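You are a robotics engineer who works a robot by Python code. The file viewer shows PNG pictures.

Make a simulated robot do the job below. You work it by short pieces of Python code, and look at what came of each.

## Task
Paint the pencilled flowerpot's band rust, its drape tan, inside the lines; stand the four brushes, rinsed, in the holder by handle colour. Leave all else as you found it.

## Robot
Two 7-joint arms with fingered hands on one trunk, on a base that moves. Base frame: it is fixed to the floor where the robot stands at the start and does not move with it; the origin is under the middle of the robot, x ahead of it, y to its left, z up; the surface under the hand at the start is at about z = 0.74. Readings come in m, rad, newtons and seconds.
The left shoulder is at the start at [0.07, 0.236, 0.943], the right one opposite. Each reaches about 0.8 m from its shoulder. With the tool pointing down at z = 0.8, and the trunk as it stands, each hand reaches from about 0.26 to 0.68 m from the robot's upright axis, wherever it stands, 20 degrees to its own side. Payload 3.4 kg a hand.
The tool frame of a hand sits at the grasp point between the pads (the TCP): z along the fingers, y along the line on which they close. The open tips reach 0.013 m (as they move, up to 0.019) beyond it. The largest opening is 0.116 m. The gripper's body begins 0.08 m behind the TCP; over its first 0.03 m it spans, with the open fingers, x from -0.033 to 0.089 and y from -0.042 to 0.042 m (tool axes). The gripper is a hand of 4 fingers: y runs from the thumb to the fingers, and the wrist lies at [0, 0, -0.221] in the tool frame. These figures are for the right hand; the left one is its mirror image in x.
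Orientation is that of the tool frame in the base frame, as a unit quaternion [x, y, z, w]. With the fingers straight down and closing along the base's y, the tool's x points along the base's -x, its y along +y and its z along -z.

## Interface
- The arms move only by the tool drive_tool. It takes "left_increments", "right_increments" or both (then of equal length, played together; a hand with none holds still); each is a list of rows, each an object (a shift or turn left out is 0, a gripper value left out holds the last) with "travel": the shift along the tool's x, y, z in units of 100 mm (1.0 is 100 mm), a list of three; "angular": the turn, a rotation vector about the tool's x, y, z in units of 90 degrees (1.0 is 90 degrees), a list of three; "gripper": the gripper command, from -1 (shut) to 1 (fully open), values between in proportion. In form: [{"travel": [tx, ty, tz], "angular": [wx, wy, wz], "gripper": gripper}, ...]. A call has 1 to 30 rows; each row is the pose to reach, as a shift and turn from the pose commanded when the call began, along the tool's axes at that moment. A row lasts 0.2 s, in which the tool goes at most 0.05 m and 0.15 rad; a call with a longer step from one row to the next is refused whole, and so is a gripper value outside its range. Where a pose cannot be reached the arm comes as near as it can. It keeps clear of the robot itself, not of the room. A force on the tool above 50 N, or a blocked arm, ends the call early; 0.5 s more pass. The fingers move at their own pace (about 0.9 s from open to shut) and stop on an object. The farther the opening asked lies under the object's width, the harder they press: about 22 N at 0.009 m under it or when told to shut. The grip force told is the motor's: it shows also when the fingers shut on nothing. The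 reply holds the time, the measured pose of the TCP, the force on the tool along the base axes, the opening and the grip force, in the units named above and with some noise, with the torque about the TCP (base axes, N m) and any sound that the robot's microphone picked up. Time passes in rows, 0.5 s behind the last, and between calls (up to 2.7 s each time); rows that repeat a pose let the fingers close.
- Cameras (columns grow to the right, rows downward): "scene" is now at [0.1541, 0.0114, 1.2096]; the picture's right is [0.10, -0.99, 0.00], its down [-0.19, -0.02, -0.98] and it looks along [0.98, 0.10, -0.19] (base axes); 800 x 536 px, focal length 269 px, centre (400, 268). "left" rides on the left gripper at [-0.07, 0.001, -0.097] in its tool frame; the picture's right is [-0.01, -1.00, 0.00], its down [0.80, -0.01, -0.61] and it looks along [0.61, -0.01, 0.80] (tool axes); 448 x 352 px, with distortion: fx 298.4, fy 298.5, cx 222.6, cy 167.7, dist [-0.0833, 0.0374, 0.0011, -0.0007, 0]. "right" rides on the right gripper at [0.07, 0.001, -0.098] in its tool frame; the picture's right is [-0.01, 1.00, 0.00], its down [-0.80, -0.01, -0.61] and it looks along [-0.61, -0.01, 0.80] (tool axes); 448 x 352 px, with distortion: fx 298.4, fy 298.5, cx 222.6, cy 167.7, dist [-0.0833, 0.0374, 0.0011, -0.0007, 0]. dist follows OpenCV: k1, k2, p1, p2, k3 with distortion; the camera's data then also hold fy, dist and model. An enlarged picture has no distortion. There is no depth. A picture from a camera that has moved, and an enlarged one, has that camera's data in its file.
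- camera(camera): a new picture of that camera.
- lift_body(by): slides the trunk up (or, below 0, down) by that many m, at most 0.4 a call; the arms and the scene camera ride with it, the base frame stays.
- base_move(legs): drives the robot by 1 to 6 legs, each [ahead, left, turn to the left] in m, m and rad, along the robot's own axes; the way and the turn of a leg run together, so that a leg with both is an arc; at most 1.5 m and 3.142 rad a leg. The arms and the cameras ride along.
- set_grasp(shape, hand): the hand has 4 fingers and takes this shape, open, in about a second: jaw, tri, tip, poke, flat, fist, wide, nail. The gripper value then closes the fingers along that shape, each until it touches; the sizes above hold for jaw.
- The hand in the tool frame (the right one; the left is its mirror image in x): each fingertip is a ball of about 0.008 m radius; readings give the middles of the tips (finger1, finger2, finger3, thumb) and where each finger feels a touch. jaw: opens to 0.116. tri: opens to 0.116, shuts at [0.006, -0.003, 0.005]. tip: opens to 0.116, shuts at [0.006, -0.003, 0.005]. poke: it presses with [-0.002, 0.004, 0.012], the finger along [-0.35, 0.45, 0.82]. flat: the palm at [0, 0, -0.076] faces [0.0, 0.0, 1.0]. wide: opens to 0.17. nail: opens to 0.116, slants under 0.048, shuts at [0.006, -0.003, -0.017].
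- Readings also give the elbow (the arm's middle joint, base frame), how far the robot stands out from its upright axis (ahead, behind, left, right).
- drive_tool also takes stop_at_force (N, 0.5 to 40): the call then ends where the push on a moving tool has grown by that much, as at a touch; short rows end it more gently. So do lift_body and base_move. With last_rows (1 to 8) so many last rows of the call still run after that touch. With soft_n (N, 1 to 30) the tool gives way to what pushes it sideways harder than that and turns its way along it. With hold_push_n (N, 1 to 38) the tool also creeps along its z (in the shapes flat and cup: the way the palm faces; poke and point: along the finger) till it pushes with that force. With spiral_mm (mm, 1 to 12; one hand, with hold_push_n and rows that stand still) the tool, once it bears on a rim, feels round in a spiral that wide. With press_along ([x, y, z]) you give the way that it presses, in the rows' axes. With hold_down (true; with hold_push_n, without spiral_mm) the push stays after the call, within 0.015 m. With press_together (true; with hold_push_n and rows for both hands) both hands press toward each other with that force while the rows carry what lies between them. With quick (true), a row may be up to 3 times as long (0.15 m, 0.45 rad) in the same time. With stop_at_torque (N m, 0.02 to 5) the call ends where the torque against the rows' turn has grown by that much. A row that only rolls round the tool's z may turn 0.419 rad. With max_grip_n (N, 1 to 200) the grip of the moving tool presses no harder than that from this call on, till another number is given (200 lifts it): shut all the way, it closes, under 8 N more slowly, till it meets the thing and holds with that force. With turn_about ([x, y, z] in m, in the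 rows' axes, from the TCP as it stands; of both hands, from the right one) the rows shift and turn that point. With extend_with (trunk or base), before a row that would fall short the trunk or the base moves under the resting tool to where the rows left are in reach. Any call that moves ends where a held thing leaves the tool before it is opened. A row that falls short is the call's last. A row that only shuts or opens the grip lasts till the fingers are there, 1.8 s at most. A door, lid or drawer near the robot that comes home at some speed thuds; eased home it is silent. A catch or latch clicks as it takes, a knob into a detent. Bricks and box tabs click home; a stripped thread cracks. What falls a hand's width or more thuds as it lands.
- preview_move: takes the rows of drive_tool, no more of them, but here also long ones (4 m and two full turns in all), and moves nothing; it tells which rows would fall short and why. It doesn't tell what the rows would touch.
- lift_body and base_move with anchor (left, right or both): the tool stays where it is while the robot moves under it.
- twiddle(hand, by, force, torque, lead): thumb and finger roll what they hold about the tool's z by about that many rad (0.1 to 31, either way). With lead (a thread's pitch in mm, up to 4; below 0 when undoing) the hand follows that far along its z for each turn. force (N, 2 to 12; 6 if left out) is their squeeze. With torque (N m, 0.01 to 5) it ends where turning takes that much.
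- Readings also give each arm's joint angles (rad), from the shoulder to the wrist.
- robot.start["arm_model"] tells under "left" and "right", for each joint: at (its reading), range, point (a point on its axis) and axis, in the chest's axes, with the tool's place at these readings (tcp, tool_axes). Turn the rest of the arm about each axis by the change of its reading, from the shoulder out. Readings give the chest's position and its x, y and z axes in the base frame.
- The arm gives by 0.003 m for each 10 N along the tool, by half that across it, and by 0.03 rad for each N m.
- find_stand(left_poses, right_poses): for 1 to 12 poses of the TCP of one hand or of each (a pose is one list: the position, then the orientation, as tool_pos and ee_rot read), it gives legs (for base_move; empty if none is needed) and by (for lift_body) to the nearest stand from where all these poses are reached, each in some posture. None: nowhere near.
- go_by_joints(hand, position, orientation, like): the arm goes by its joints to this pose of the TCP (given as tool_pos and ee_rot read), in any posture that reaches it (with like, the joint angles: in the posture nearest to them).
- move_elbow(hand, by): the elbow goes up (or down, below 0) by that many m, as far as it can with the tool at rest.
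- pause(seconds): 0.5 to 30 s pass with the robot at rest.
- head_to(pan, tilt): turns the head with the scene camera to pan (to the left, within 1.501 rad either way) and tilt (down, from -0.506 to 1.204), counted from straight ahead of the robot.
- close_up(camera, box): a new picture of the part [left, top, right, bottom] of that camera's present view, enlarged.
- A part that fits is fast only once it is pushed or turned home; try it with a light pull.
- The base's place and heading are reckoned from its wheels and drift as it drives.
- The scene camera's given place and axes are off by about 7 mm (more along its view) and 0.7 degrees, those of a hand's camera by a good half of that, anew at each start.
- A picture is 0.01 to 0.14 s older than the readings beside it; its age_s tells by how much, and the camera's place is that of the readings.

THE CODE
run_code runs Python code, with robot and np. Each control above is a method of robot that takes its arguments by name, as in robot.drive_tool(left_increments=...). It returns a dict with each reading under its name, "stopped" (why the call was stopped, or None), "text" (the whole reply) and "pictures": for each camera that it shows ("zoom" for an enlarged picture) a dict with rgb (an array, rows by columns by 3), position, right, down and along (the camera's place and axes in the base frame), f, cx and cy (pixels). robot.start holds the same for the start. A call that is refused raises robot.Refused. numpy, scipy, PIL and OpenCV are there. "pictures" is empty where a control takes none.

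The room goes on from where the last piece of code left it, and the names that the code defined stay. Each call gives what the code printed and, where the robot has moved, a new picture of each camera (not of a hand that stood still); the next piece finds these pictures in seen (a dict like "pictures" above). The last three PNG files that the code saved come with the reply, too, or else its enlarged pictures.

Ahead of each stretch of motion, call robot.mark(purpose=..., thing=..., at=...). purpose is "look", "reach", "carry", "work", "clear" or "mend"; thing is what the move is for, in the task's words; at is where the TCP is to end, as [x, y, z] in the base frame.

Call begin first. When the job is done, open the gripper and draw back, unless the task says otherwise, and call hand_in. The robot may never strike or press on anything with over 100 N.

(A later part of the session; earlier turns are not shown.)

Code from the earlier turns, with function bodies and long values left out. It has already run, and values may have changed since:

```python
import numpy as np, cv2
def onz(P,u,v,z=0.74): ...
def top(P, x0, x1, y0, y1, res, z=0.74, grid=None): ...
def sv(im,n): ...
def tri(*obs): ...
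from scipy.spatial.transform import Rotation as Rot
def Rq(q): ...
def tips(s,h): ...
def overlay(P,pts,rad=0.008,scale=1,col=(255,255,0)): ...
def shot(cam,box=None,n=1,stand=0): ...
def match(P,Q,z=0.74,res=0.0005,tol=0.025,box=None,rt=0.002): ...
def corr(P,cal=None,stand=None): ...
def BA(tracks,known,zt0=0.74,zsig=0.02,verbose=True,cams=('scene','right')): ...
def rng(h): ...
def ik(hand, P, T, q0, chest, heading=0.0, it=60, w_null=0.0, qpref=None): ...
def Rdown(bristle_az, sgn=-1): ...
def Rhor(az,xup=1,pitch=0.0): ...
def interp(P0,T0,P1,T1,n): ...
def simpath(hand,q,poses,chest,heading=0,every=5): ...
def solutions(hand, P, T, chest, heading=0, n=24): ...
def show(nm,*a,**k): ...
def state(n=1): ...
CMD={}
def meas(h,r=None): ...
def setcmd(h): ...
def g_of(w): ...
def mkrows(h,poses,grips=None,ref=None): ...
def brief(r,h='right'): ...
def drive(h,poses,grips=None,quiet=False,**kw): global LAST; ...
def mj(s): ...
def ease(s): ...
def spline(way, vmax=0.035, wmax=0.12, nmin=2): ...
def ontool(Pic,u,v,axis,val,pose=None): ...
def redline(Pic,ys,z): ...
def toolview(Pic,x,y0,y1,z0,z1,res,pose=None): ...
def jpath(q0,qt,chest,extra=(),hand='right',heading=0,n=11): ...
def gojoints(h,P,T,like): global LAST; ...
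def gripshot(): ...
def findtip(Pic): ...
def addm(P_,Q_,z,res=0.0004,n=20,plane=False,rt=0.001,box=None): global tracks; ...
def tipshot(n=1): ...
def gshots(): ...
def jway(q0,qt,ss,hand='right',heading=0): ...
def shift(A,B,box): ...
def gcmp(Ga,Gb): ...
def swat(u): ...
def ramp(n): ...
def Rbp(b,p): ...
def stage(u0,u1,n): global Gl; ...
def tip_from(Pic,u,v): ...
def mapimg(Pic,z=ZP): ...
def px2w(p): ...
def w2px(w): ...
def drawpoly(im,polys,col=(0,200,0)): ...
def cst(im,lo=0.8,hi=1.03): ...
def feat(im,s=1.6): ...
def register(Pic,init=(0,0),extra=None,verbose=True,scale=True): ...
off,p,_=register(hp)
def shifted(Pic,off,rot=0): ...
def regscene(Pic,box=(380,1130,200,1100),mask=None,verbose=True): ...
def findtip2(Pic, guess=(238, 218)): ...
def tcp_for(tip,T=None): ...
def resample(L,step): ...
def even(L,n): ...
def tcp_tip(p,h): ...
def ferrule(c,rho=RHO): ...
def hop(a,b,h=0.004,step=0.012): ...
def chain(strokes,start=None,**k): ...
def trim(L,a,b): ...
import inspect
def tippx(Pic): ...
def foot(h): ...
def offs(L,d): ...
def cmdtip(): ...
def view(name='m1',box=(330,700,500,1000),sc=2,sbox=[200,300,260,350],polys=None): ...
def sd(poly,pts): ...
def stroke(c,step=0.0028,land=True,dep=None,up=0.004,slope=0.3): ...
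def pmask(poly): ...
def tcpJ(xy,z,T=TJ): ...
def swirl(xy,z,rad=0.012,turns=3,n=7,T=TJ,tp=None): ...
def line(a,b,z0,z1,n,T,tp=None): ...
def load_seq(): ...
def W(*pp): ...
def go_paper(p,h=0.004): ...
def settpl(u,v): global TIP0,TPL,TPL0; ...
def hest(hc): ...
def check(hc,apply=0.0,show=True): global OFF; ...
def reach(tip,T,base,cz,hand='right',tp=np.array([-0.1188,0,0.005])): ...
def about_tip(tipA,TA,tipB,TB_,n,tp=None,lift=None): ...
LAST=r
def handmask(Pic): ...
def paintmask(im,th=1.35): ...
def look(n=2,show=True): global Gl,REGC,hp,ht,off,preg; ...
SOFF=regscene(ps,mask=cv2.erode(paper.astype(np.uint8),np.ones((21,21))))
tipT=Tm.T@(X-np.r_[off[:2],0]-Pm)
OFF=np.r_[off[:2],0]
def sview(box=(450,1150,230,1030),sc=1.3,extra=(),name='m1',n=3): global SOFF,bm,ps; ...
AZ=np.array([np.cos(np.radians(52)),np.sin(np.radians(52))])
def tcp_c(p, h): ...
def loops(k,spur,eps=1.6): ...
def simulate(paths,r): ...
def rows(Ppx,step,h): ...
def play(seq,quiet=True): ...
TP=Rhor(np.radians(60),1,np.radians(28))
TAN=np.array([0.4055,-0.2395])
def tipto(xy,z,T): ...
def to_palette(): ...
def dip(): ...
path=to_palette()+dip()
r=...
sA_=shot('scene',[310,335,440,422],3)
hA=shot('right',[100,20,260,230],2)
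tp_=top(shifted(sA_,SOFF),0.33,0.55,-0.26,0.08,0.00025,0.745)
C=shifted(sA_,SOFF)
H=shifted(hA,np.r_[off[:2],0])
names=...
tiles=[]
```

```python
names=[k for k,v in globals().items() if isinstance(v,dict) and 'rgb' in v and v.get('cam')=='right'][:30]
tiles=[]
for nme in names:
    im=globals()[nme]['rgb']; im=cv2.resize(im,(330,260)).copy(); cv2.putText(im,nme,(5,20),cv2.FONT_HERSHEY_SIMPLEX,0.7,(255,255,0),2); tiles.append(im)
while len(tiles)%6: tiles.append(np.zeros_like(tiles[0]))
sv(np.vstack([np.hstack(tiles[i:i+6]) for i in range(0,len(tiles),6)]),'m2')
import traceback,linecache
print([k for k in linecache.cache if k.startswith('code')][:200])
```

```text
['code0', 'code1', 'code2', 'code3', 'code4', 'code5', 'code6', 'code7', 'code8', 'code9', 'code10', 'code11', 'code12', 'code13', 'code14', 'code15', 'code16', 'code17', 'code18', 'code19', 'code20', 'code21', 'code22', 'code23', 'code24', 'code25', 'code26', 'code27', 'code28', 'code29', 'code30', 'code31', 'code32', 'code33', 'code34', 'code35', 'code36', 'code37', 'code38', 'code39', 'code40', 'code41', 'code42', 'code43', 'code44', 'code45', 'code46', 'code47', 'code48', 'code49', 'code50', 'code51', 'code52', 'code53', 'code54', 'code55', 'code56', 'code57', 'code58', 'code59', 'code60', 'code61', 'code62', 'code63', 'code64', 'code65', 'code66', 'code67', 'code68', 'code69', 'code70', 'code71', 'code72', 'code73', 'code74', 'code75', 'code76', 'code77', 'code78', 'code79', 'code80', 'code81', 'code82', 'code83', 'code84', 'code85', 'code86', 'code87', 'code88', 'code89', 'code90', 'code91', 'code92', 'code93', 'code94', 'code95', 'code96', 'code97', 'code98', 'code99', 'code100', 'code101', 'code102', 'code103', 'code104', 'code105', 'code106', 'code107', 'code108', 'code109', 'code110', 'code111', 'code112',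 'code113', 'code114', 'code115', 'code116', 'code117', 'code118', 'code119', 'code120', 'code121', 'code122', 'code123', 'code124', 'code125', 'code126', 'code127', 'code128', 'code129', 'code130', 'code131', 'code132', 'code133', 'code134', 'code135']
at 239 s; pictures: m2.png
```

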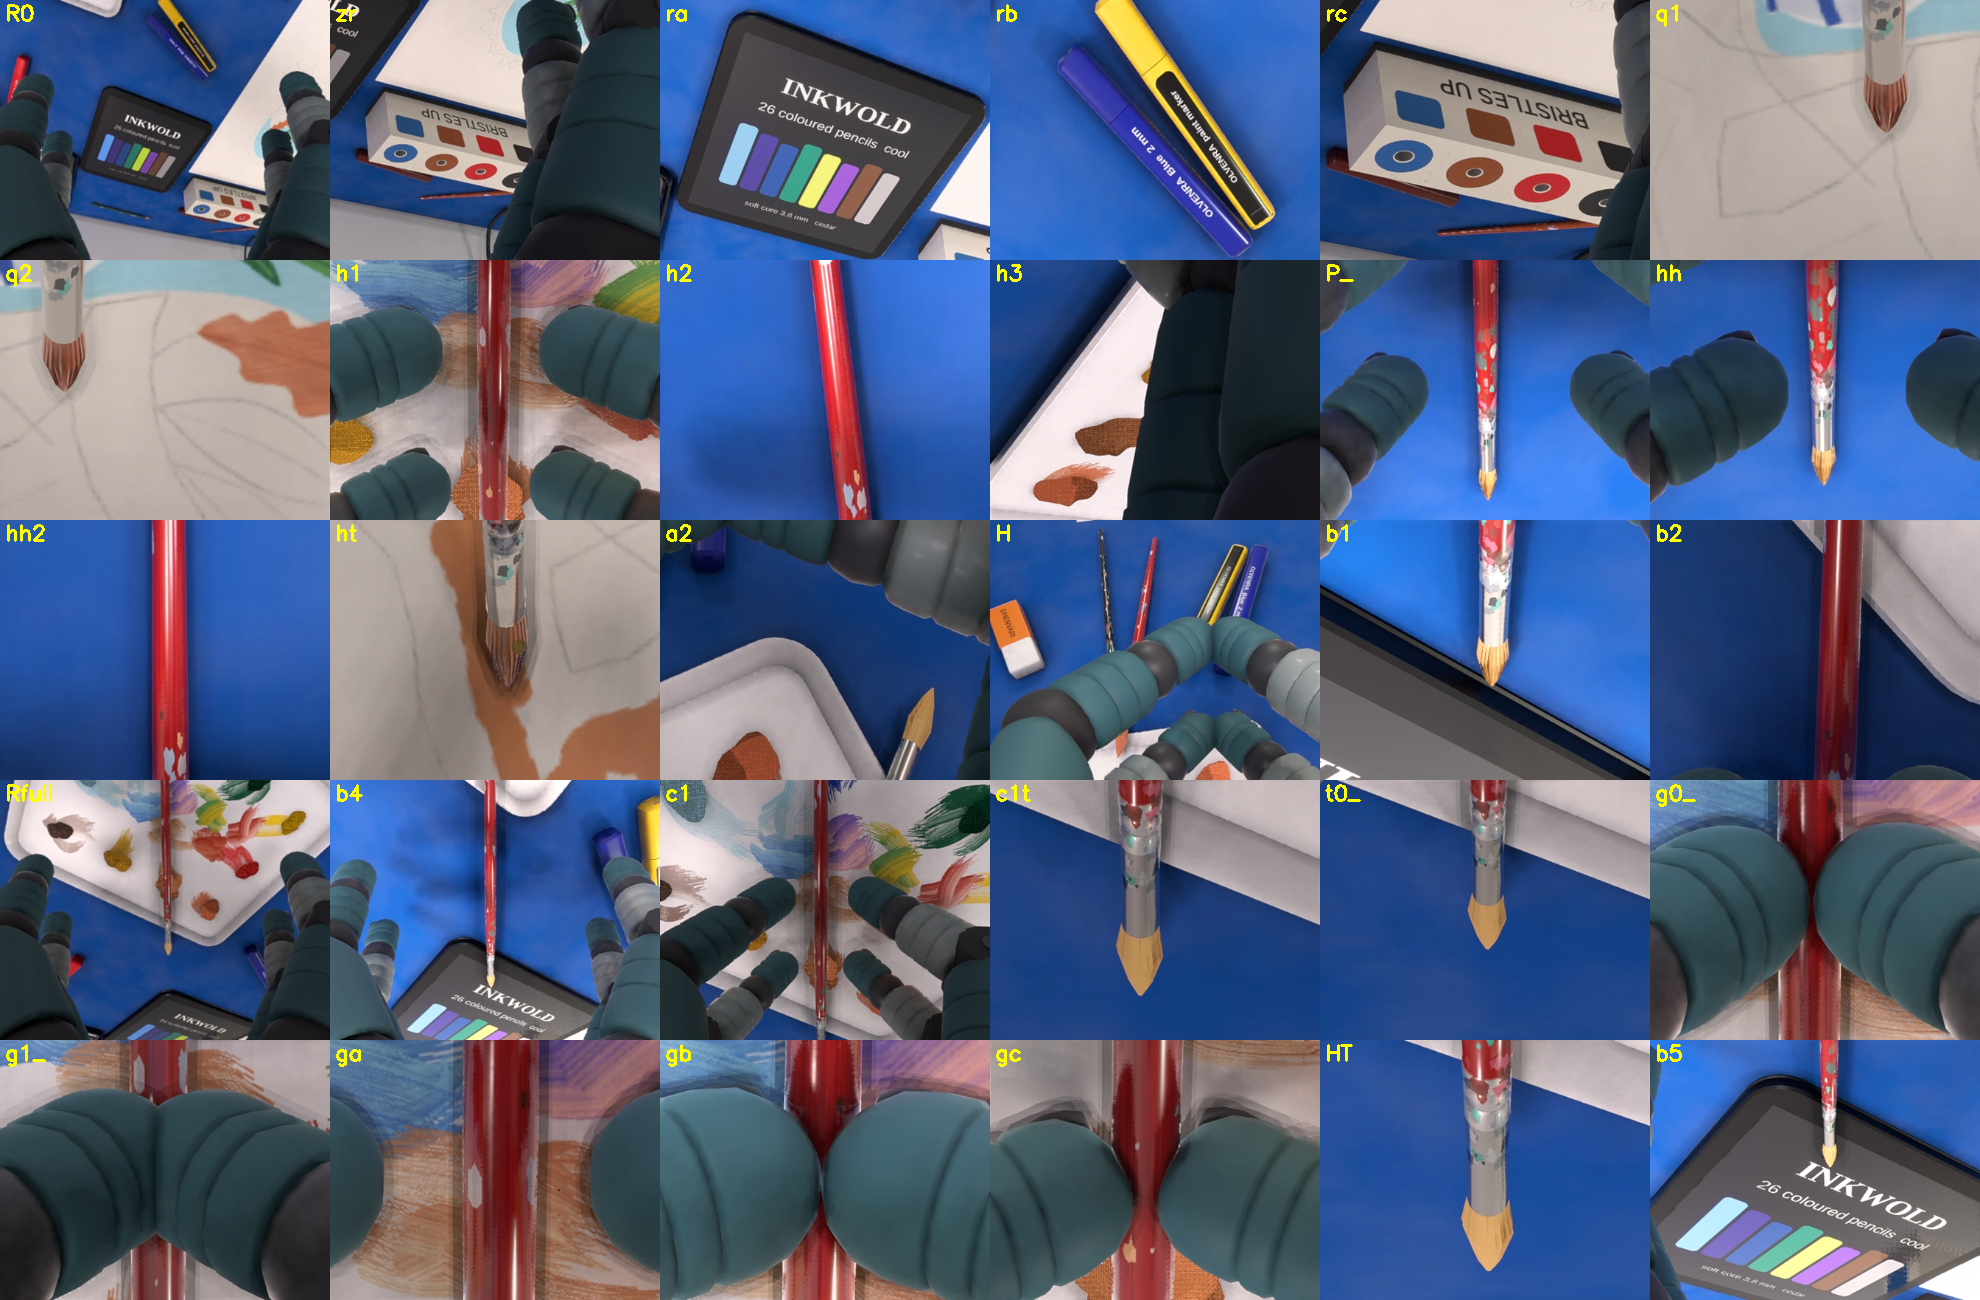

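```python
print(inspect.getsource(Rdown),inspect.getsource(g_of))
E=np.array([0.4912,0.0086,0.7433]); Tp=np.array([0.3828,-0.158,0.7543]); u=(Tp-E)/np.linalg.norm(Tp-E); baz=np.arctan2(u[1],u[0]); print(np.degrees(baz))
G=Tp-u*0.103
ch=np.array([0.125,0.04,1.264])
show('pick','right',np.r_[G[:2],0.755],Rdown(baz),ch)
show('bridge','right',[0.545,-0.205,0.757],Rdown(np.radians(175)),ch)
show('jar','right',[0.585,-0.445,0.887],Rhor(np.radians(10)),ch)
sB_=shot('scene',[320,275,480,385],2); sv(top(shifted(sB_,SOFF),0.38,0.70,-0.36,0.0,0.0003,0.75),'m1')
```

```text
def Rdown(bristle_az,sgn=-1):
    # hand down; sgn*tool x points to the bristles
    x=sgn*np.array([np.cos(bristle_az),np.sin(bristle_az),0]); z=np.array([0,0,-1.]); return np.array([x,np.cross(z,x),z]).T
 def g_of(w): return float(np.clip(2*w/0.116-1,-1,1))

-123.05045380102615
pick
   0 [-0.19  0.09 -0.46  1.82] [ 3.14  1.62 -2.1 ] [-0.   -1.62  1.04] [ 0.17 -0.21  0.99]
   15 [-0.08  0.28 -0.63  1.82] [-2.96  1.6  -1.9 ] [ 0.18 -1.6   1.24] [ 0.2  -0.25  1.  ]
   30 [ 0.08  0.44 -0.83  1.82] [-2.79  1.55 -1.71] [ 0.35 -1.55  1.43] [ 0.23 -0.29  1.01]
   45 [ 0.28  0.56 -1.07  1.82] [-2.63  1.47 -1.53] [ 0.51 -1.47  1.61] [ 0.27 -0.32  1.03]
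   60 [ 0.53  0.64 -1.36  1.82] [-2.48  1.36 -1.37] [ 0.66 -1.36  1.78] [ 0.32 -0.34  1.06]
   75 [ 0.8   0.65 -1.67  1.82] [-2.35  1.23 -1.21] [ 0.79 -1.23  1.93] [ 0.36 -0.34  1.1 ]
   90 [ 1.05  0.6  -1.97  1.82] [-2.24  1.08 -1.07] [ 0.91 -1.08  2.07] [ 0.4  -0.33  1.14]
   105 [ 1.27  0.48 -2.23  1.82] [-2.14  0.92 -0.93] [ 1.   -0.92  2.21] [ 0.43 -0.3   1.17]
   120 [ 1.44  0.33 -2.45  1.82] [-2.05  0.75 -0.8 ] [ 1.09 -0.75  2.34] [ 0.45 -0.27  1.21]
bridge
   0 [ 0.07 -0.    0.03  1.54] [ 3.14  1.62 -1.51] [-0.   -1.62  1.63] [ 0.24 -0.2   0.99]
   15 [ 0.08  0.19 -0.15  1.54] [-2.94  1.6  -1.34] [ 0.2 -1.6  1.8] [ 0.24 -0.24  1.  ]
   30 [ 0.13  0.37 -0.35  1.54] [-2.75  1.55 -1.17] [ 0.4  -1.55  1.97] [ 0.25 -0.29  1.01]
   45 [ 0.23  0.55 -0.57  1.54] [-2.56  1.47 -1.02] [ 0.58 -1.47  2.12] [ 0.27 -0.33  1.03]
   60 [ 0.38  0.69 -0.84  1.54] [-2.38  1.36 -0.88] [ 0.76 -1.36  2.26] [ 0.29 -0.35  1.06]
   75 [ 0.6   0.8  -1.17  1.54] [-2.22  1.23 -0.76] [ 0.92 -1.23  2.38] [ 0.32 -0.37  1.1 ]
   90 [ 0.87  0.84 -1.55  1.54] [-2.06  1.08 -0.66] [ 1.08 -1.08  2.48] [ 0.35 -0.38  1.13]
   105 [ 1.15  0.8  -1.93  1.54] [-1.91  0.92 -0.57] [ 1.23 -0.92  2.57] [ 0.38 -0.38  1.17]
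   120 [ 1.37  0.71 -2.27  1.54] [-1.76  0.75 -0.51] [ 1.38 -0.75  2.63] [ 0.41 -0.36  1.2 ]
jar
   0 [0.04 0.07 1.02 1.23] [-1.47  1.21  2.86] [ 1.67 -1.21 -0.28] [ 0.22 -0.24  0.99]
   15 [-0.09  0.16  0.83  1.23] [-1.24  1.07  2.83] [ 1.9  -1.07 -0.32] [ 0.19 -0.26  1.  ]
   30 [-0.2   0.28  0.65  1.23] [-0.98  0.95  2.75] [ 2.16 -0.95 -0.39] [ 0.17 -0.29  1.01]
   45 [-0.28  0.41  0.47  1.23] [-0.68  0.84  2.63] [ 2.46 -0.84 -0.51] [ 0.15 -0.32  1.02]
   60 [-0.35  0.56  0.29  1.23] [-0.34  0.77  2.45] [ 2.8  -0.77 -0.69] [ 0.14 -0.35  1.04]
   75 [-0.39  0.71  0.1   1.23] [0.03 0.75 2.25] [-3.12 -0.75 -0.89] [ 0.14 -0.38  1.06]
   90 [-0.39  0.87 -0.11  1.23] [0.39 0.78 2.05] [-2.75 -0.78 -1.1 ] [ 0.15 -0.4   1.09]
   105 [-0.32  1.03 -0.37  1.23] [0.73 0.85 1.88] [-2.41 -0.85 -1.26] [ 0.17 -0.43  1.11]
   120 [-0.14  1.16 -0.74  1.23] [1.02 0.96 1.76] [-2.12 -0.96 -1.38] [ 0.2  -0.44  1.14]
at 239 s; pictures: m1.png
```

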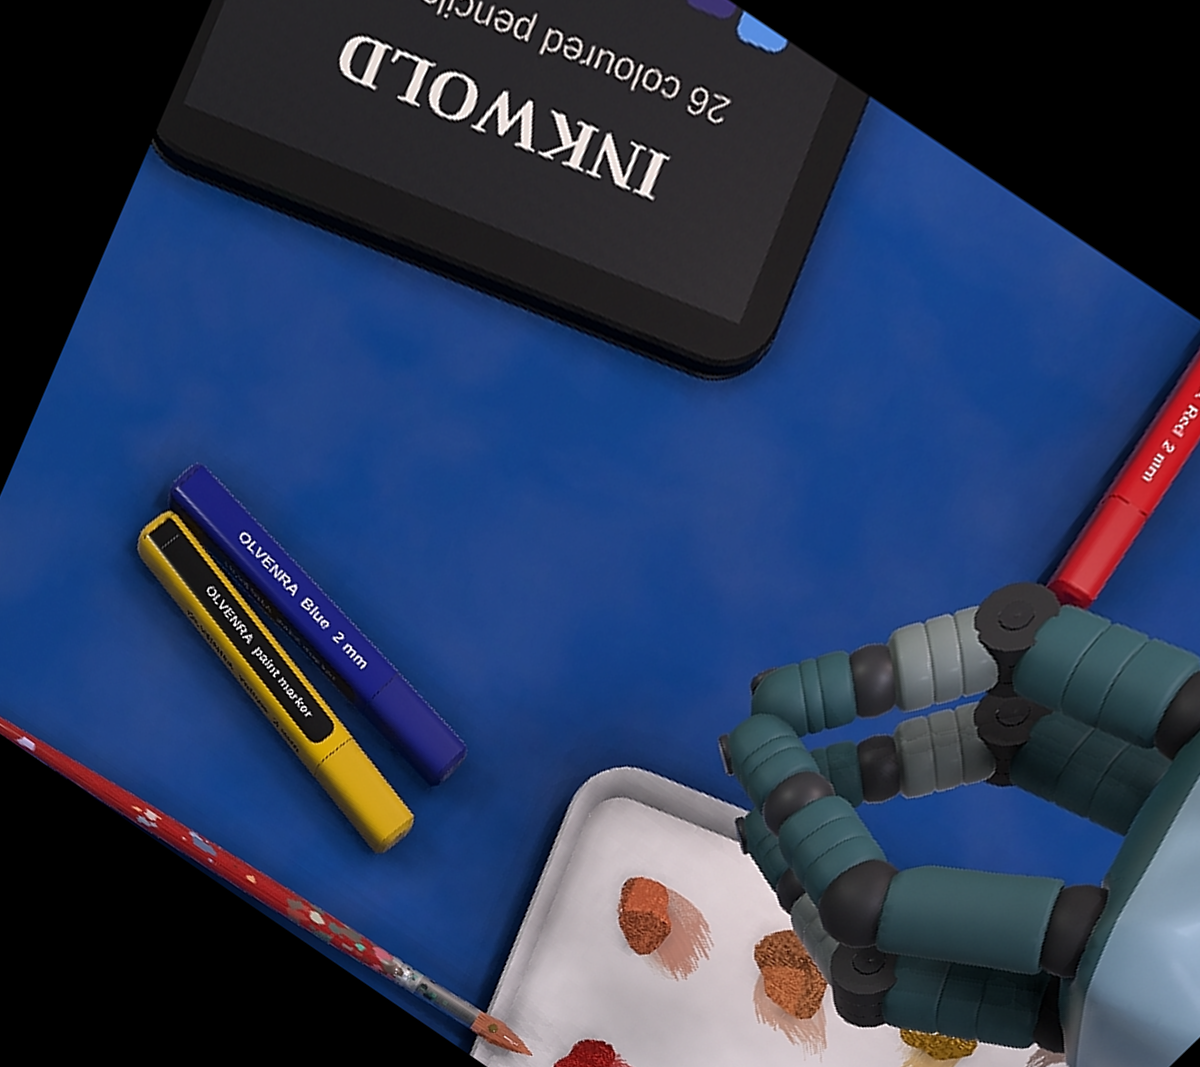

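```python
robot.mark(purpose='mend',thing='the dropped red brush',at=[float(G[0]),float(G[1]),0.755])
r=robot.lift_body(by=0.12,anchor='right'); LAST=r; setcmd('right'); setcmd('left'); brief(r,'right')
OFF2=np.array([0.0017,0.0022,0])
TG=Rdown(baz); Hh=np.r_[G[:2],0.775]-OFF2
P0,T0=CMD['right']
path=spline([(P0,T0),(np.array([0.438,-0.115,0.835]),Rhor(np.radians(58),1,np.radians(68))),(Hh,TG)],vmax=0.03,wmax=0.11)
pv=robot.preview_move(right_increments=mkrows('right',path))['text']; print(len(path),pv[:200])
if pv.startswith('every row'):
    r=drive('right',path,g_of(0.015)); print(r['right_fingertips'])
    b1=shot('right',[160,205,300,315],2); b2=shot('right',[160,0,290,102],2); b3=shot('scene',[300,320,420,400],2)
    sv(cv2.resize(np.hstack([b1['rgb'],b2['rgb']]),None,fx=2,fy=2,interpolation=cv2.INTER_CUBIC),'o1'); sv(b3['rgb'],'o2')
```

```text
t 241.3 stop None pos [ 0.4252 -0.1994  0.8581] F [-0.4, 0.0, -1.0] M [0.03, -0.01, -0.03] w 0.0 gf 2.4 q [-0.773, 0.454, 0.328, 1.963, 1.733, -1.077, -0.063] elb [0.0446, -0.3224, 1.0724]
12 every row is in reach
right fingertips at the last pose, as now bent (base frame): [[0.454, -0.06, 0.772], [0.434, -0.092, 0.772], [0.423, -0.085, 0.772], [0.444, -0.054, 0.772]]
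t 244.4 stop None pos [ 0.4368 -0.0719  0.7772] F [0.7, -0.2, 0.5] M [-0.04, 0.04, 0.0] w 0.0137 gf 0.1 q [-0.089, 0.286, -0.614, 1.925, 0.178, -1.681, 1.244] elb [0.1933, -0.2579, 0.9921]
   err mm [-0.4  2.1  2.2] mrad [-1.   1.8  0.4]
[[0.0183, 0.014, 0.0046], [-0.0186, 0.0162, 0.0052], [-0.0191, -0.0153, 0.0045], [0.0186, -0.0151, 0.0048]]
at 244 s; pictures: scene, right, left, o1.png, o2.png
```

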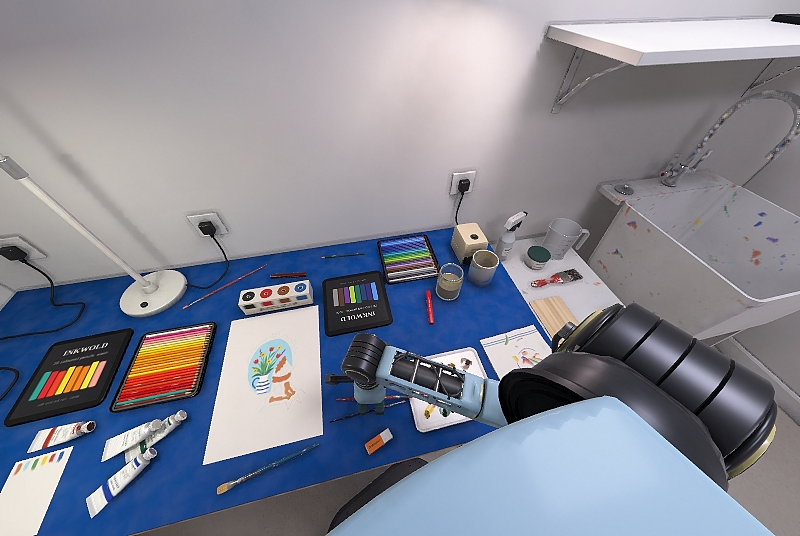

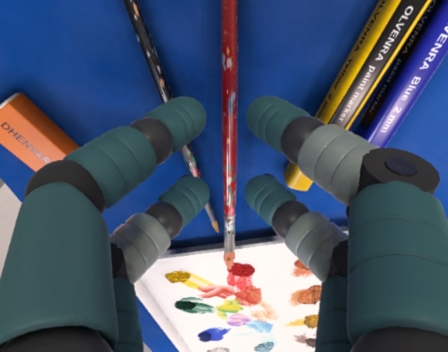

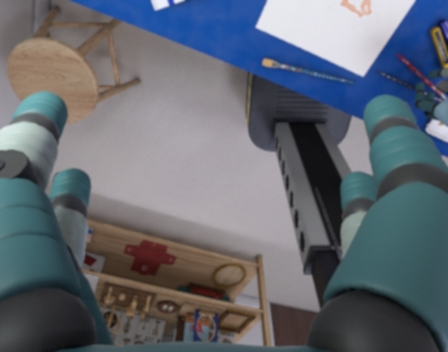

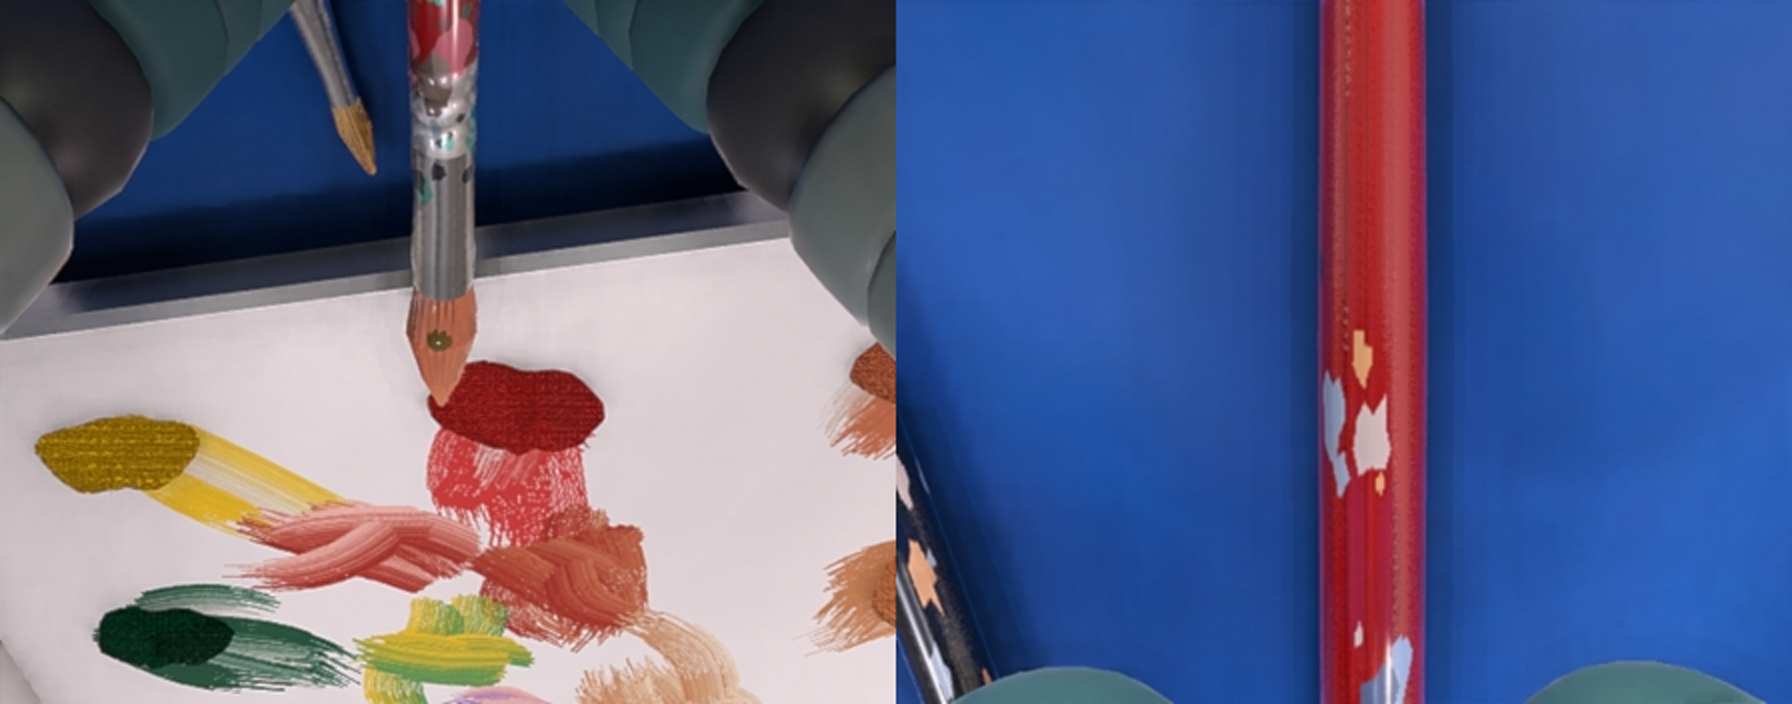

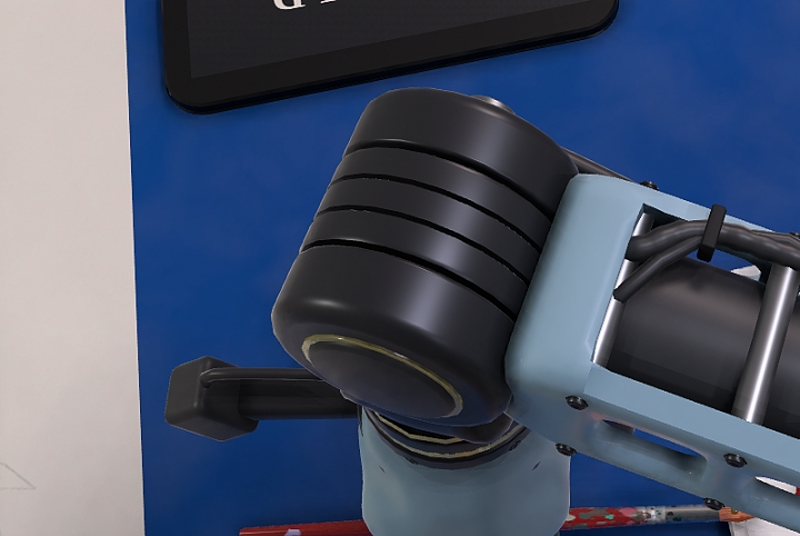

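```python
P,T=meas('right')
A=onz(corr(b1),441/2,405/2,0.7543); B=onz(corr(b2),(1372-896)/2,100/2,0.7455); print(T.T@(A-P),T.T@(B-P))
Pc,Tc=CMD['right']; yo=float(np.interp(0,[(T.T@(A-P))[0],(T.T@(B-P))[0]],[(T.T@(A-P))[1],(T.T@(B-P))[1]]))
Gc=Pc+Tc[:,1]*(yo+0.0015); Gc[2]=0.7545-(P[2]-Pc[2])*0.7; print(yo,Gc)
zs=[0.015,0.010,0.006,0.003,0.0015,0.0005,-0.0005,-0.0015,-0.0025,-0.0035]
path=[(np.r_[Pc[:2]+(Gc-Pc)[:2]*min(1,(i+1)/2),Gc[2]+z],Tc) for i,z in enumerate(zs)]
r=drive('right',path,None,stop_at_force=2.5); print(r['right_fingertips'],r.get('right_touch'))
G0=gshots(); sv(np.hstack([g['rgb'] for g in G0]),'o1')
```

```text
[-0.10522836  0.00121644  0.02308385] [0.04828989 0.00104642 0.03161419]
0.0010998969916392663 [ 0.43936725 -0.0754162   0.75296   ]
t 247.1 stop stopped in row 10 (right hand): the force on the tool changed by as much as was asked; the commanded pose now lies on the row's line, as far along as the tool got pos [ 0.4416 -0.0746  0.7539] F [-0.6, 0.3, 1.3] M [0.04, 0.04, 0.0] w 0.0142 gf 0.1 q [-0.087, 0.281, -0.611, 1.845, 0.178, -1.607, 1.227] elb [0.1904, -0.2587, 0.9953]
   err mm [2.2 0.8 4.4] mrad [ 0.  -0.   0.4]
[[0.0188, 0.0161, 0.0049], [-0.0186, 0.0162, 0.0052], [-0.0191, -0.0153, 0.0045], [0.0186, -0.0151, 0.0048]] [None, None, None, [0.0198, -0.0172, 0.0145]]
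at 247 s; pictures: scene, right, o1.png
```

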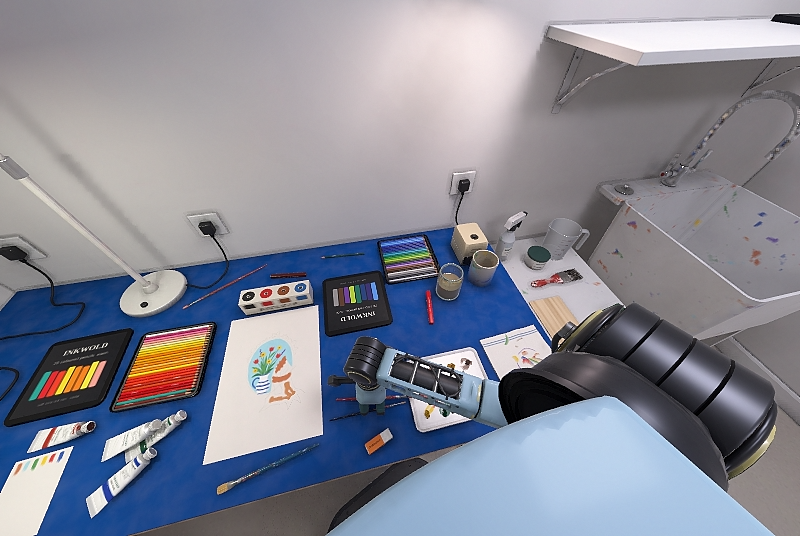

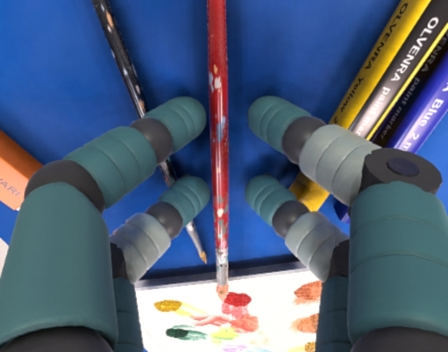

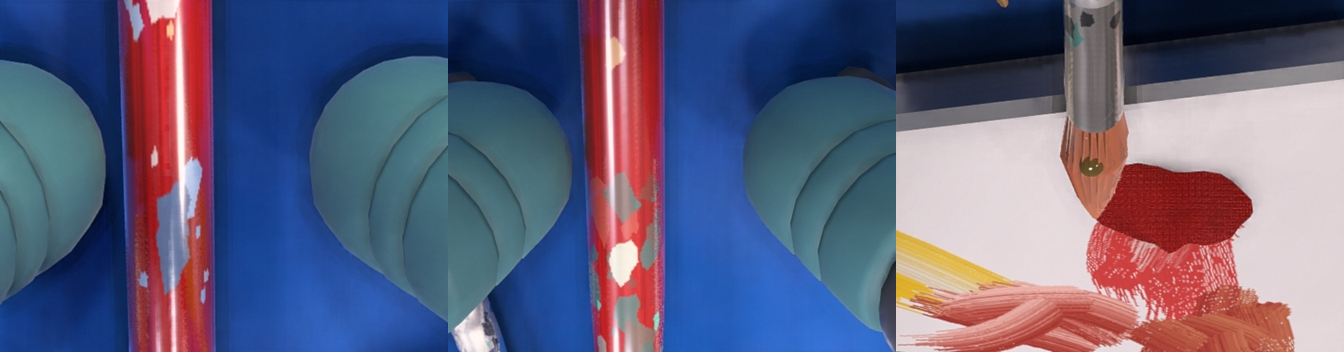

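```python
Pc,Tc=CMD['right']; Pn=Pc-Tc[:,1]*0.0028+[0,0,0.0002]
r=drive('right',[(Pn,Tc)]*5,[None,None,-1,-1,-1],max_grip_n=3); print(r['right_fingertips'],r.get('right_touch'))
G1=gshots(); sv(np.hstack([g['rgb'] for g in G1]),'o1')
```

```text
t 248.9 stop None pos [ 0.4384 -0.073   0.7549] F [-0.4, 0.2, 0.2] M [0.01, 0.04, 0.01] w 0.0046 gf 3.1 q [-0.093, 0.279, -0.616, 1.85, 0.171, -1.607, 1.234] elb [0.193, -0.2551, 0.9938]
   err mm [-0.9  0.1  0.8] mrad [ 0.   0.  -1.8]
[[0.0182, 0.009, 0.0044], [-0.0186, 0.0094, 0.0052], [-0.0189, -0.0104, 0.0044], [0.0182, -0.0103, 0.0043]] [[0.0183, 0.0023, 0.0063], [-0.0189, 0.0029, 0.0049], [-0.0193, -0.0048, 0.0056], [0.0176, -0.0041, 0.0061]]
at 249 s; pictures: scene, right, o1.png
```

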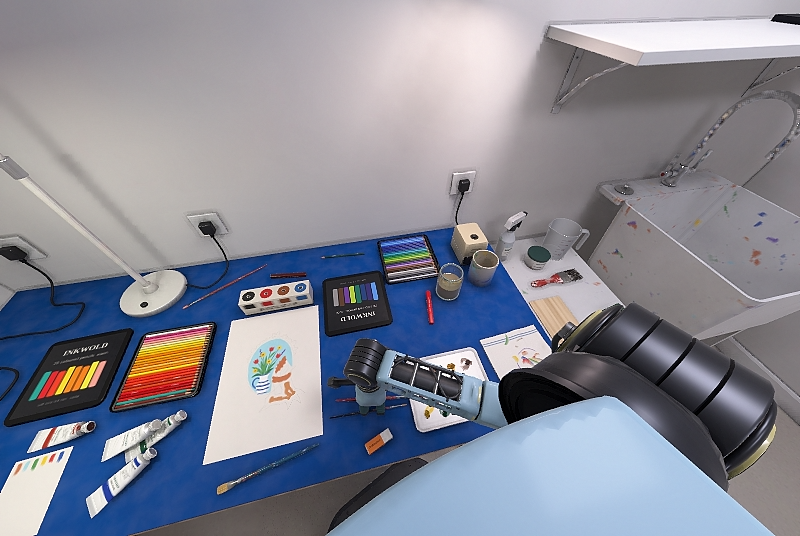

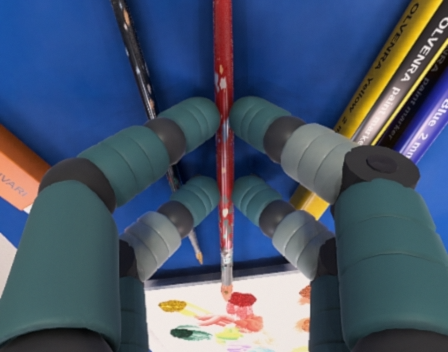

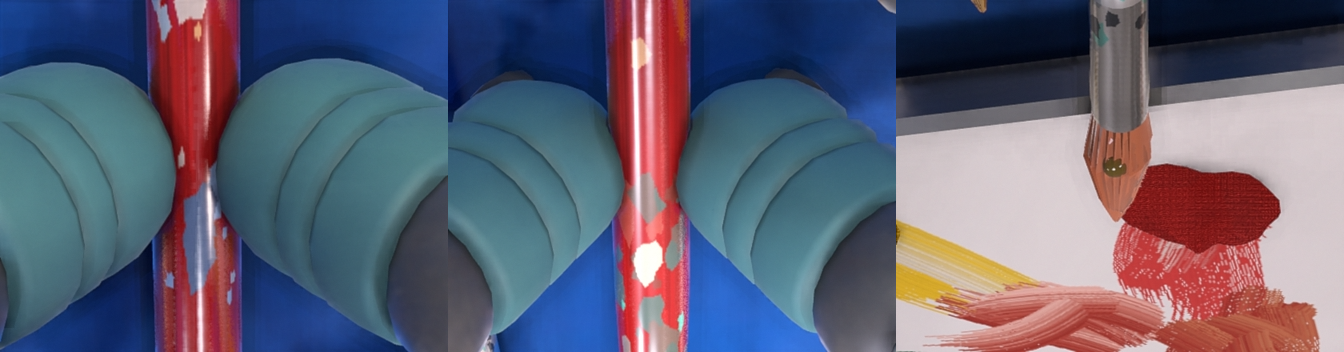

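```python
Pc,Tc=CMD['right']; TBr=Rdown(np.radians(178.6)); GB=np.array([0.5425,-0.1885,0.7655])-OFF2*0.5
way=[(Pc+[0,0,0.008],Tc),(Pc+[0.004,-0.002,0.022],Rdown(np.radians(235))),(np.array([0.492,-0.135,0.779]),Rdown(np.radians(207))),(GB+[-0.006,0.006,0.008],Rdown(np.radians(182))),(GB,TBr)]
path=[(Pc+[0,0,0.003],Tc),way[0]]+spline(way,vmax=0.012,wmax=0.055); print(len(path))
robot.mark(purpose='mend',thing='red brush onto the rim and tin, to regrip',at=GB.tolist())
r=drive('right',path); print(r['right_fingertips'],r.get('right_touch'))
G1=gshots(); sv(np.hstack([g['rgb'] for g in G1]),'o1')
```

```text
24
t 254.0 stop None pos [ 0.5391 -0.1907  0.7649] F [0.0, -0.2, -0.3] M [-0.04, 0.01, -0.01] w 0.0041 gf 3.4 q [0.044, 0.136, -0.136, 1.627, 0.141, -1.649, 1.731] elb [0.2335, -0.2285, 0.991]
   err mm [-2.5 -1.1 -0.6] mrad [0.  0.  2.4]
[[0.0182, 0.009, 0.0044], [-0.0187, 0.0099, 0.0046], [-0.0192, -0.0098, 0.0044], [0.0182, -0.0103, 0.0043]] [[0.0177, 0.0028, 0.0069], [-0.0187, 0.0046, 0.0062], [-0.0185, -0.0039, 0.0058], [0.0182, -0.0039, 0.0077]]
at 254 s; pictures: scene, right, o1.png
```

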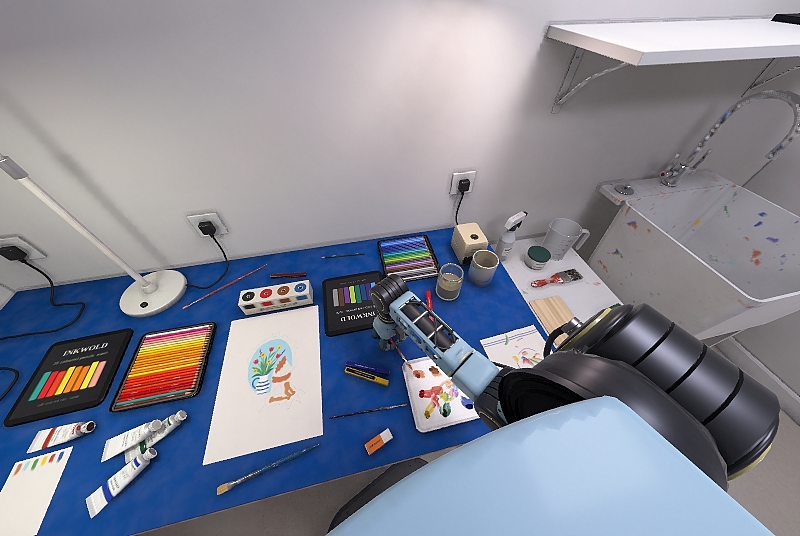

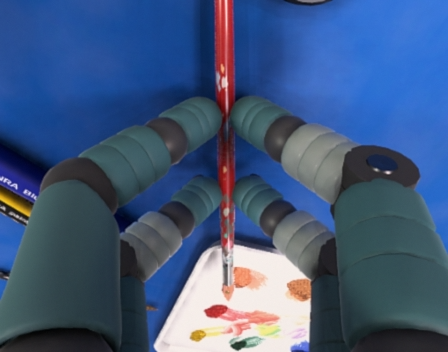

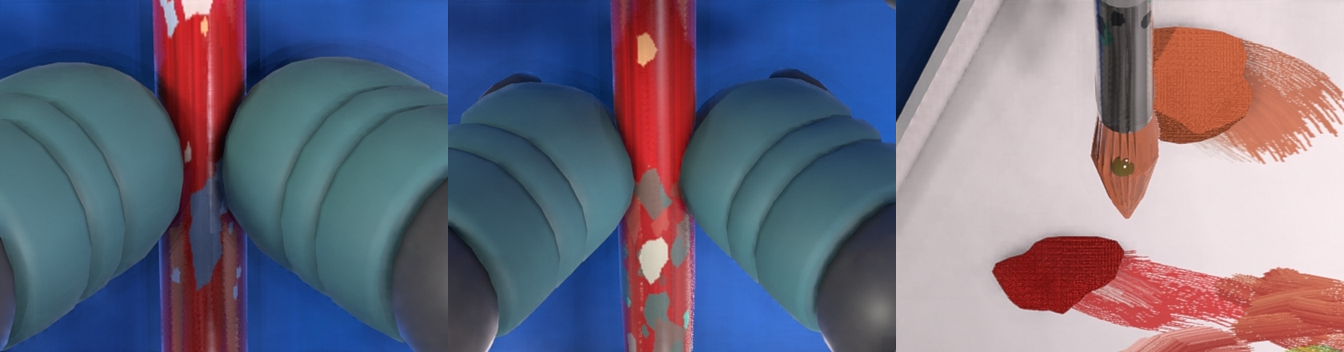

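```python
Pc,Tc=CMD['right']; Pn=Pc+[0.003,0,0]; Pn[2]=0.7600
Pg=Pn+Tc[:,0]*0.015; Pg[2]=0.7572
g=g_of(0.014)
r=drive('right',[(Pc+(Pn-Pc)*0.5,Tc),(Pc+(Pn-Pc)*0.85,Tc),(Pn,Tc),(Pn,Tc),(Pn,Tc),(Pn+(Pg-Pn)*0.4,Tc),(Pn+(Pg-Pn)*0.85,Tc),(Pg,Tc)],[None]*3+[g]*5); print(r['right_fingertips'],r.get('right_touch'))
G1=gshots(); sv(np.hstack([g['rgb'] for g in G1]),'o1'); b3=shot('scene',[350,295,440,385],3); sv(b3['rgb'],'o2')
```

```text
t 256.6 stop None pos [ 0.5576 -0.1911  0.7564] F [-0.8, -0.2, -0.1] M [-0.01, 0.0, 0.02] w 0.0137 gf 0.0 q [0.113, 0.126, -0.14, 1.52, 0.138, -1.613, 1.721] elb [0.2525, -0.2263, 0.993]
   err mm [-2.  -1.1 -0.8] mrad [0.  0.  2.4]
[[0.0194, 0.0156, 0.0052], [-0.0185, 0.0147, 0.0054], [-0.0183, -0.0148, 0.0055], [0.0195, -0.0143, 0.0053]] None
at 257 s; pictures: scene, right, o1.png, o2.png
```

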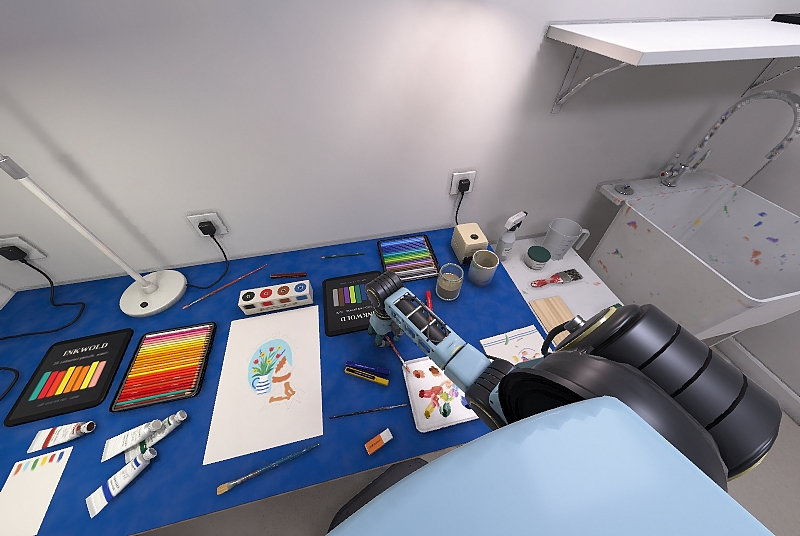

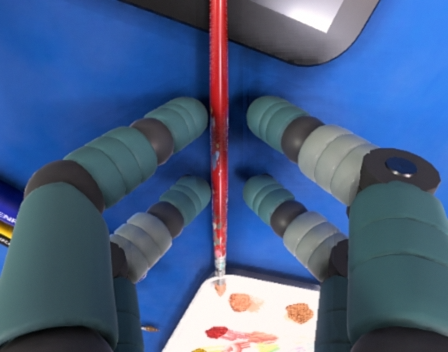

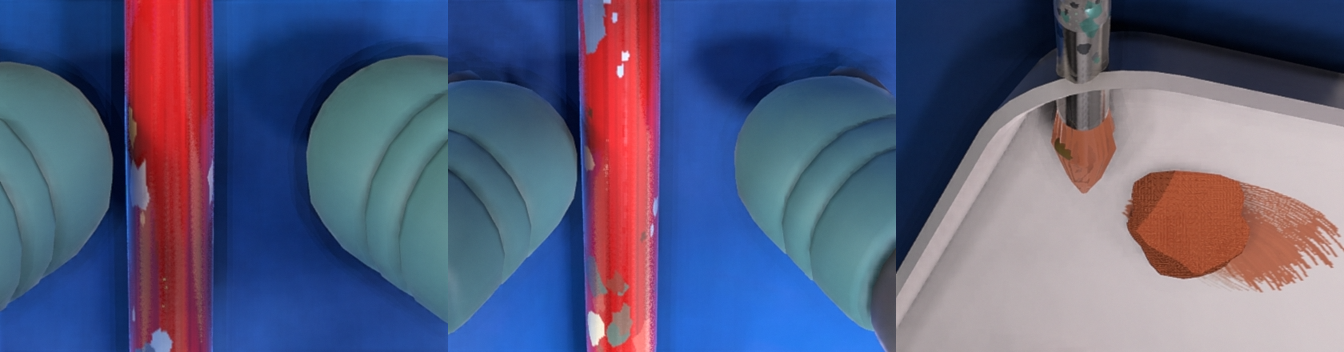

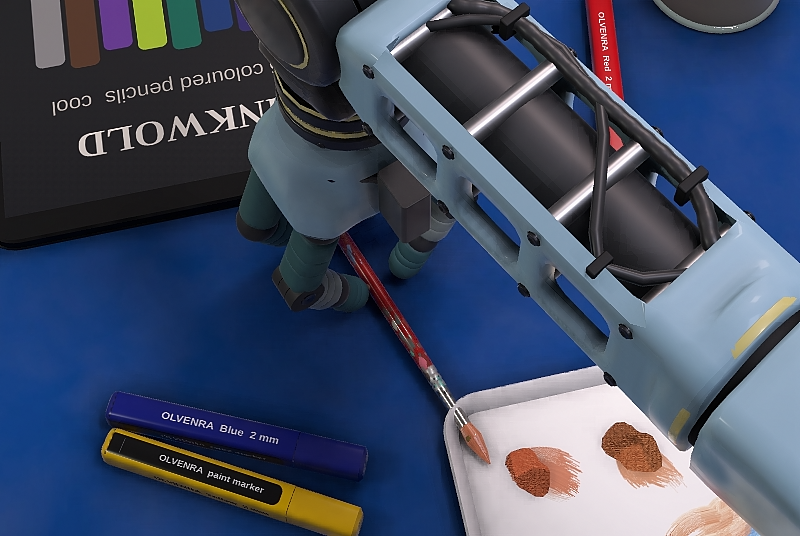

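```python
C=corr(b3); H=corr(G1[2]); P,T=meas('right')
X,e=tri((C,489,464),(H,1085-896,193)); print('tip',X,e,T.T@(X-P))
b4=shot('scene',[385,335,420,375],3); sv(b4['rgb'],'o2'); b5=shot('right',[185,195,255,300],3); sv(cv2.resize(b5['rgb'],None,fx=2,fy=2),'o1')
# width of the handle as a range cue
for nm,g in (('rear',G1[0]),('front',G1[1])):
    im=g['rgb'].astype(float); row=im[150:170].mean(0); red=(row[:,0]>row[:,2]*1.1)&(row[:,0]>row[:,1]*1.3); xs=np.where(red)[0]; print(nm,xs.min(),xs.max())
```

```text
tip [ 0.4396 -0.1835  0.747 ] [0.0007, 0.0007] [-0.11813863 -0.00500248  0.0094    ]
rear 134 208
front 141 207
at 257 s; pictures: o2.png, o1.png
```

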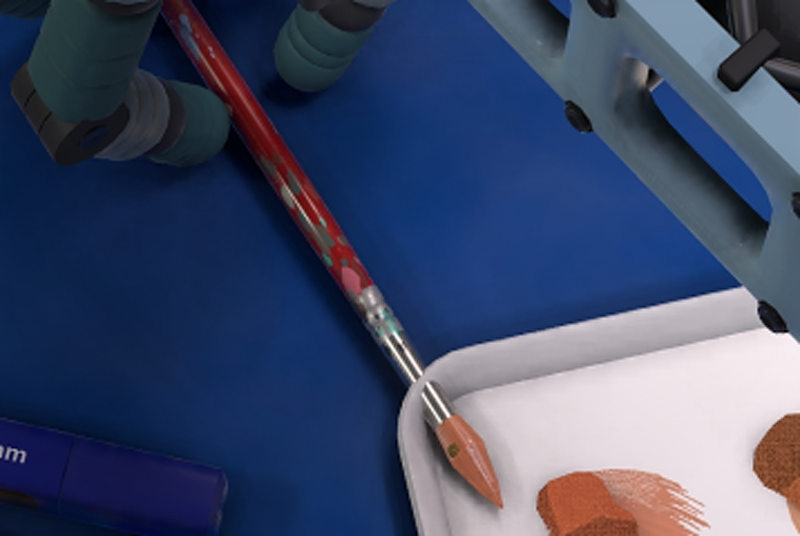

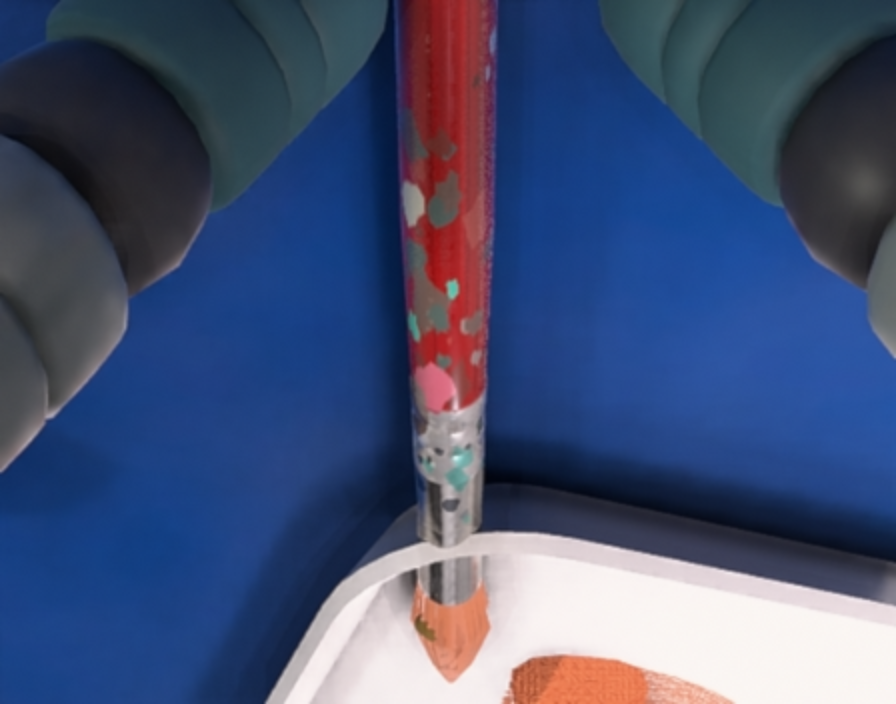

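```python
Pc,Tc=CMD['right']; TG=Tc@Rot.from_rotvec([0,np.radians(2.0),0]).as_matrix()
Pn=Pc-Tc[:,1]*0.0028
path=[(Pn+[0,0,z],TG) for z in (-0.0005,-0.0012,-0.002,-0.0028,-0.0036,-0.0044,-0.005)]
r=drive('right',path,None,stop_at_force=2.0); print(r['right_fingertips'],r.get('right_touch'))
G0=gshots(); sv(np.hstack([g['rgb'] for g in G0]),'o1')
```

```text
t 258.5 stop stopped in row 7 (right hand): the force on the tool changed by as much as was asked; the commanded pose now lies on the row's line, as far along as the tool got pos [ 0.5576 -0.1882  0.7539] F [0.4, -0.6, 1.5] M [0.03, -0.02, -0.03] w 0.014 gf 0.0 q [0.094, 0.14, -0.157, 1.538, 0.148, -1.573, 1.747] elb [0.2471, -0.2269, 0.9968]
   err mm [-2.1 -1.   1.7] mrad [ 2.5  0.9 -1.5]
[[0.0194, 0.0156, 0.0052], [-0.0192, 0.0156, 0.0039], [-0.0183, -0.0148, 0.0055], [0.0195, -0.0143, 0.0053]] [None, [-0.0225, 0.016, 0.0139], [-0.0226, -0.0162, 0.0136], None]
at 259 s; pictures: scene, o1.png
```

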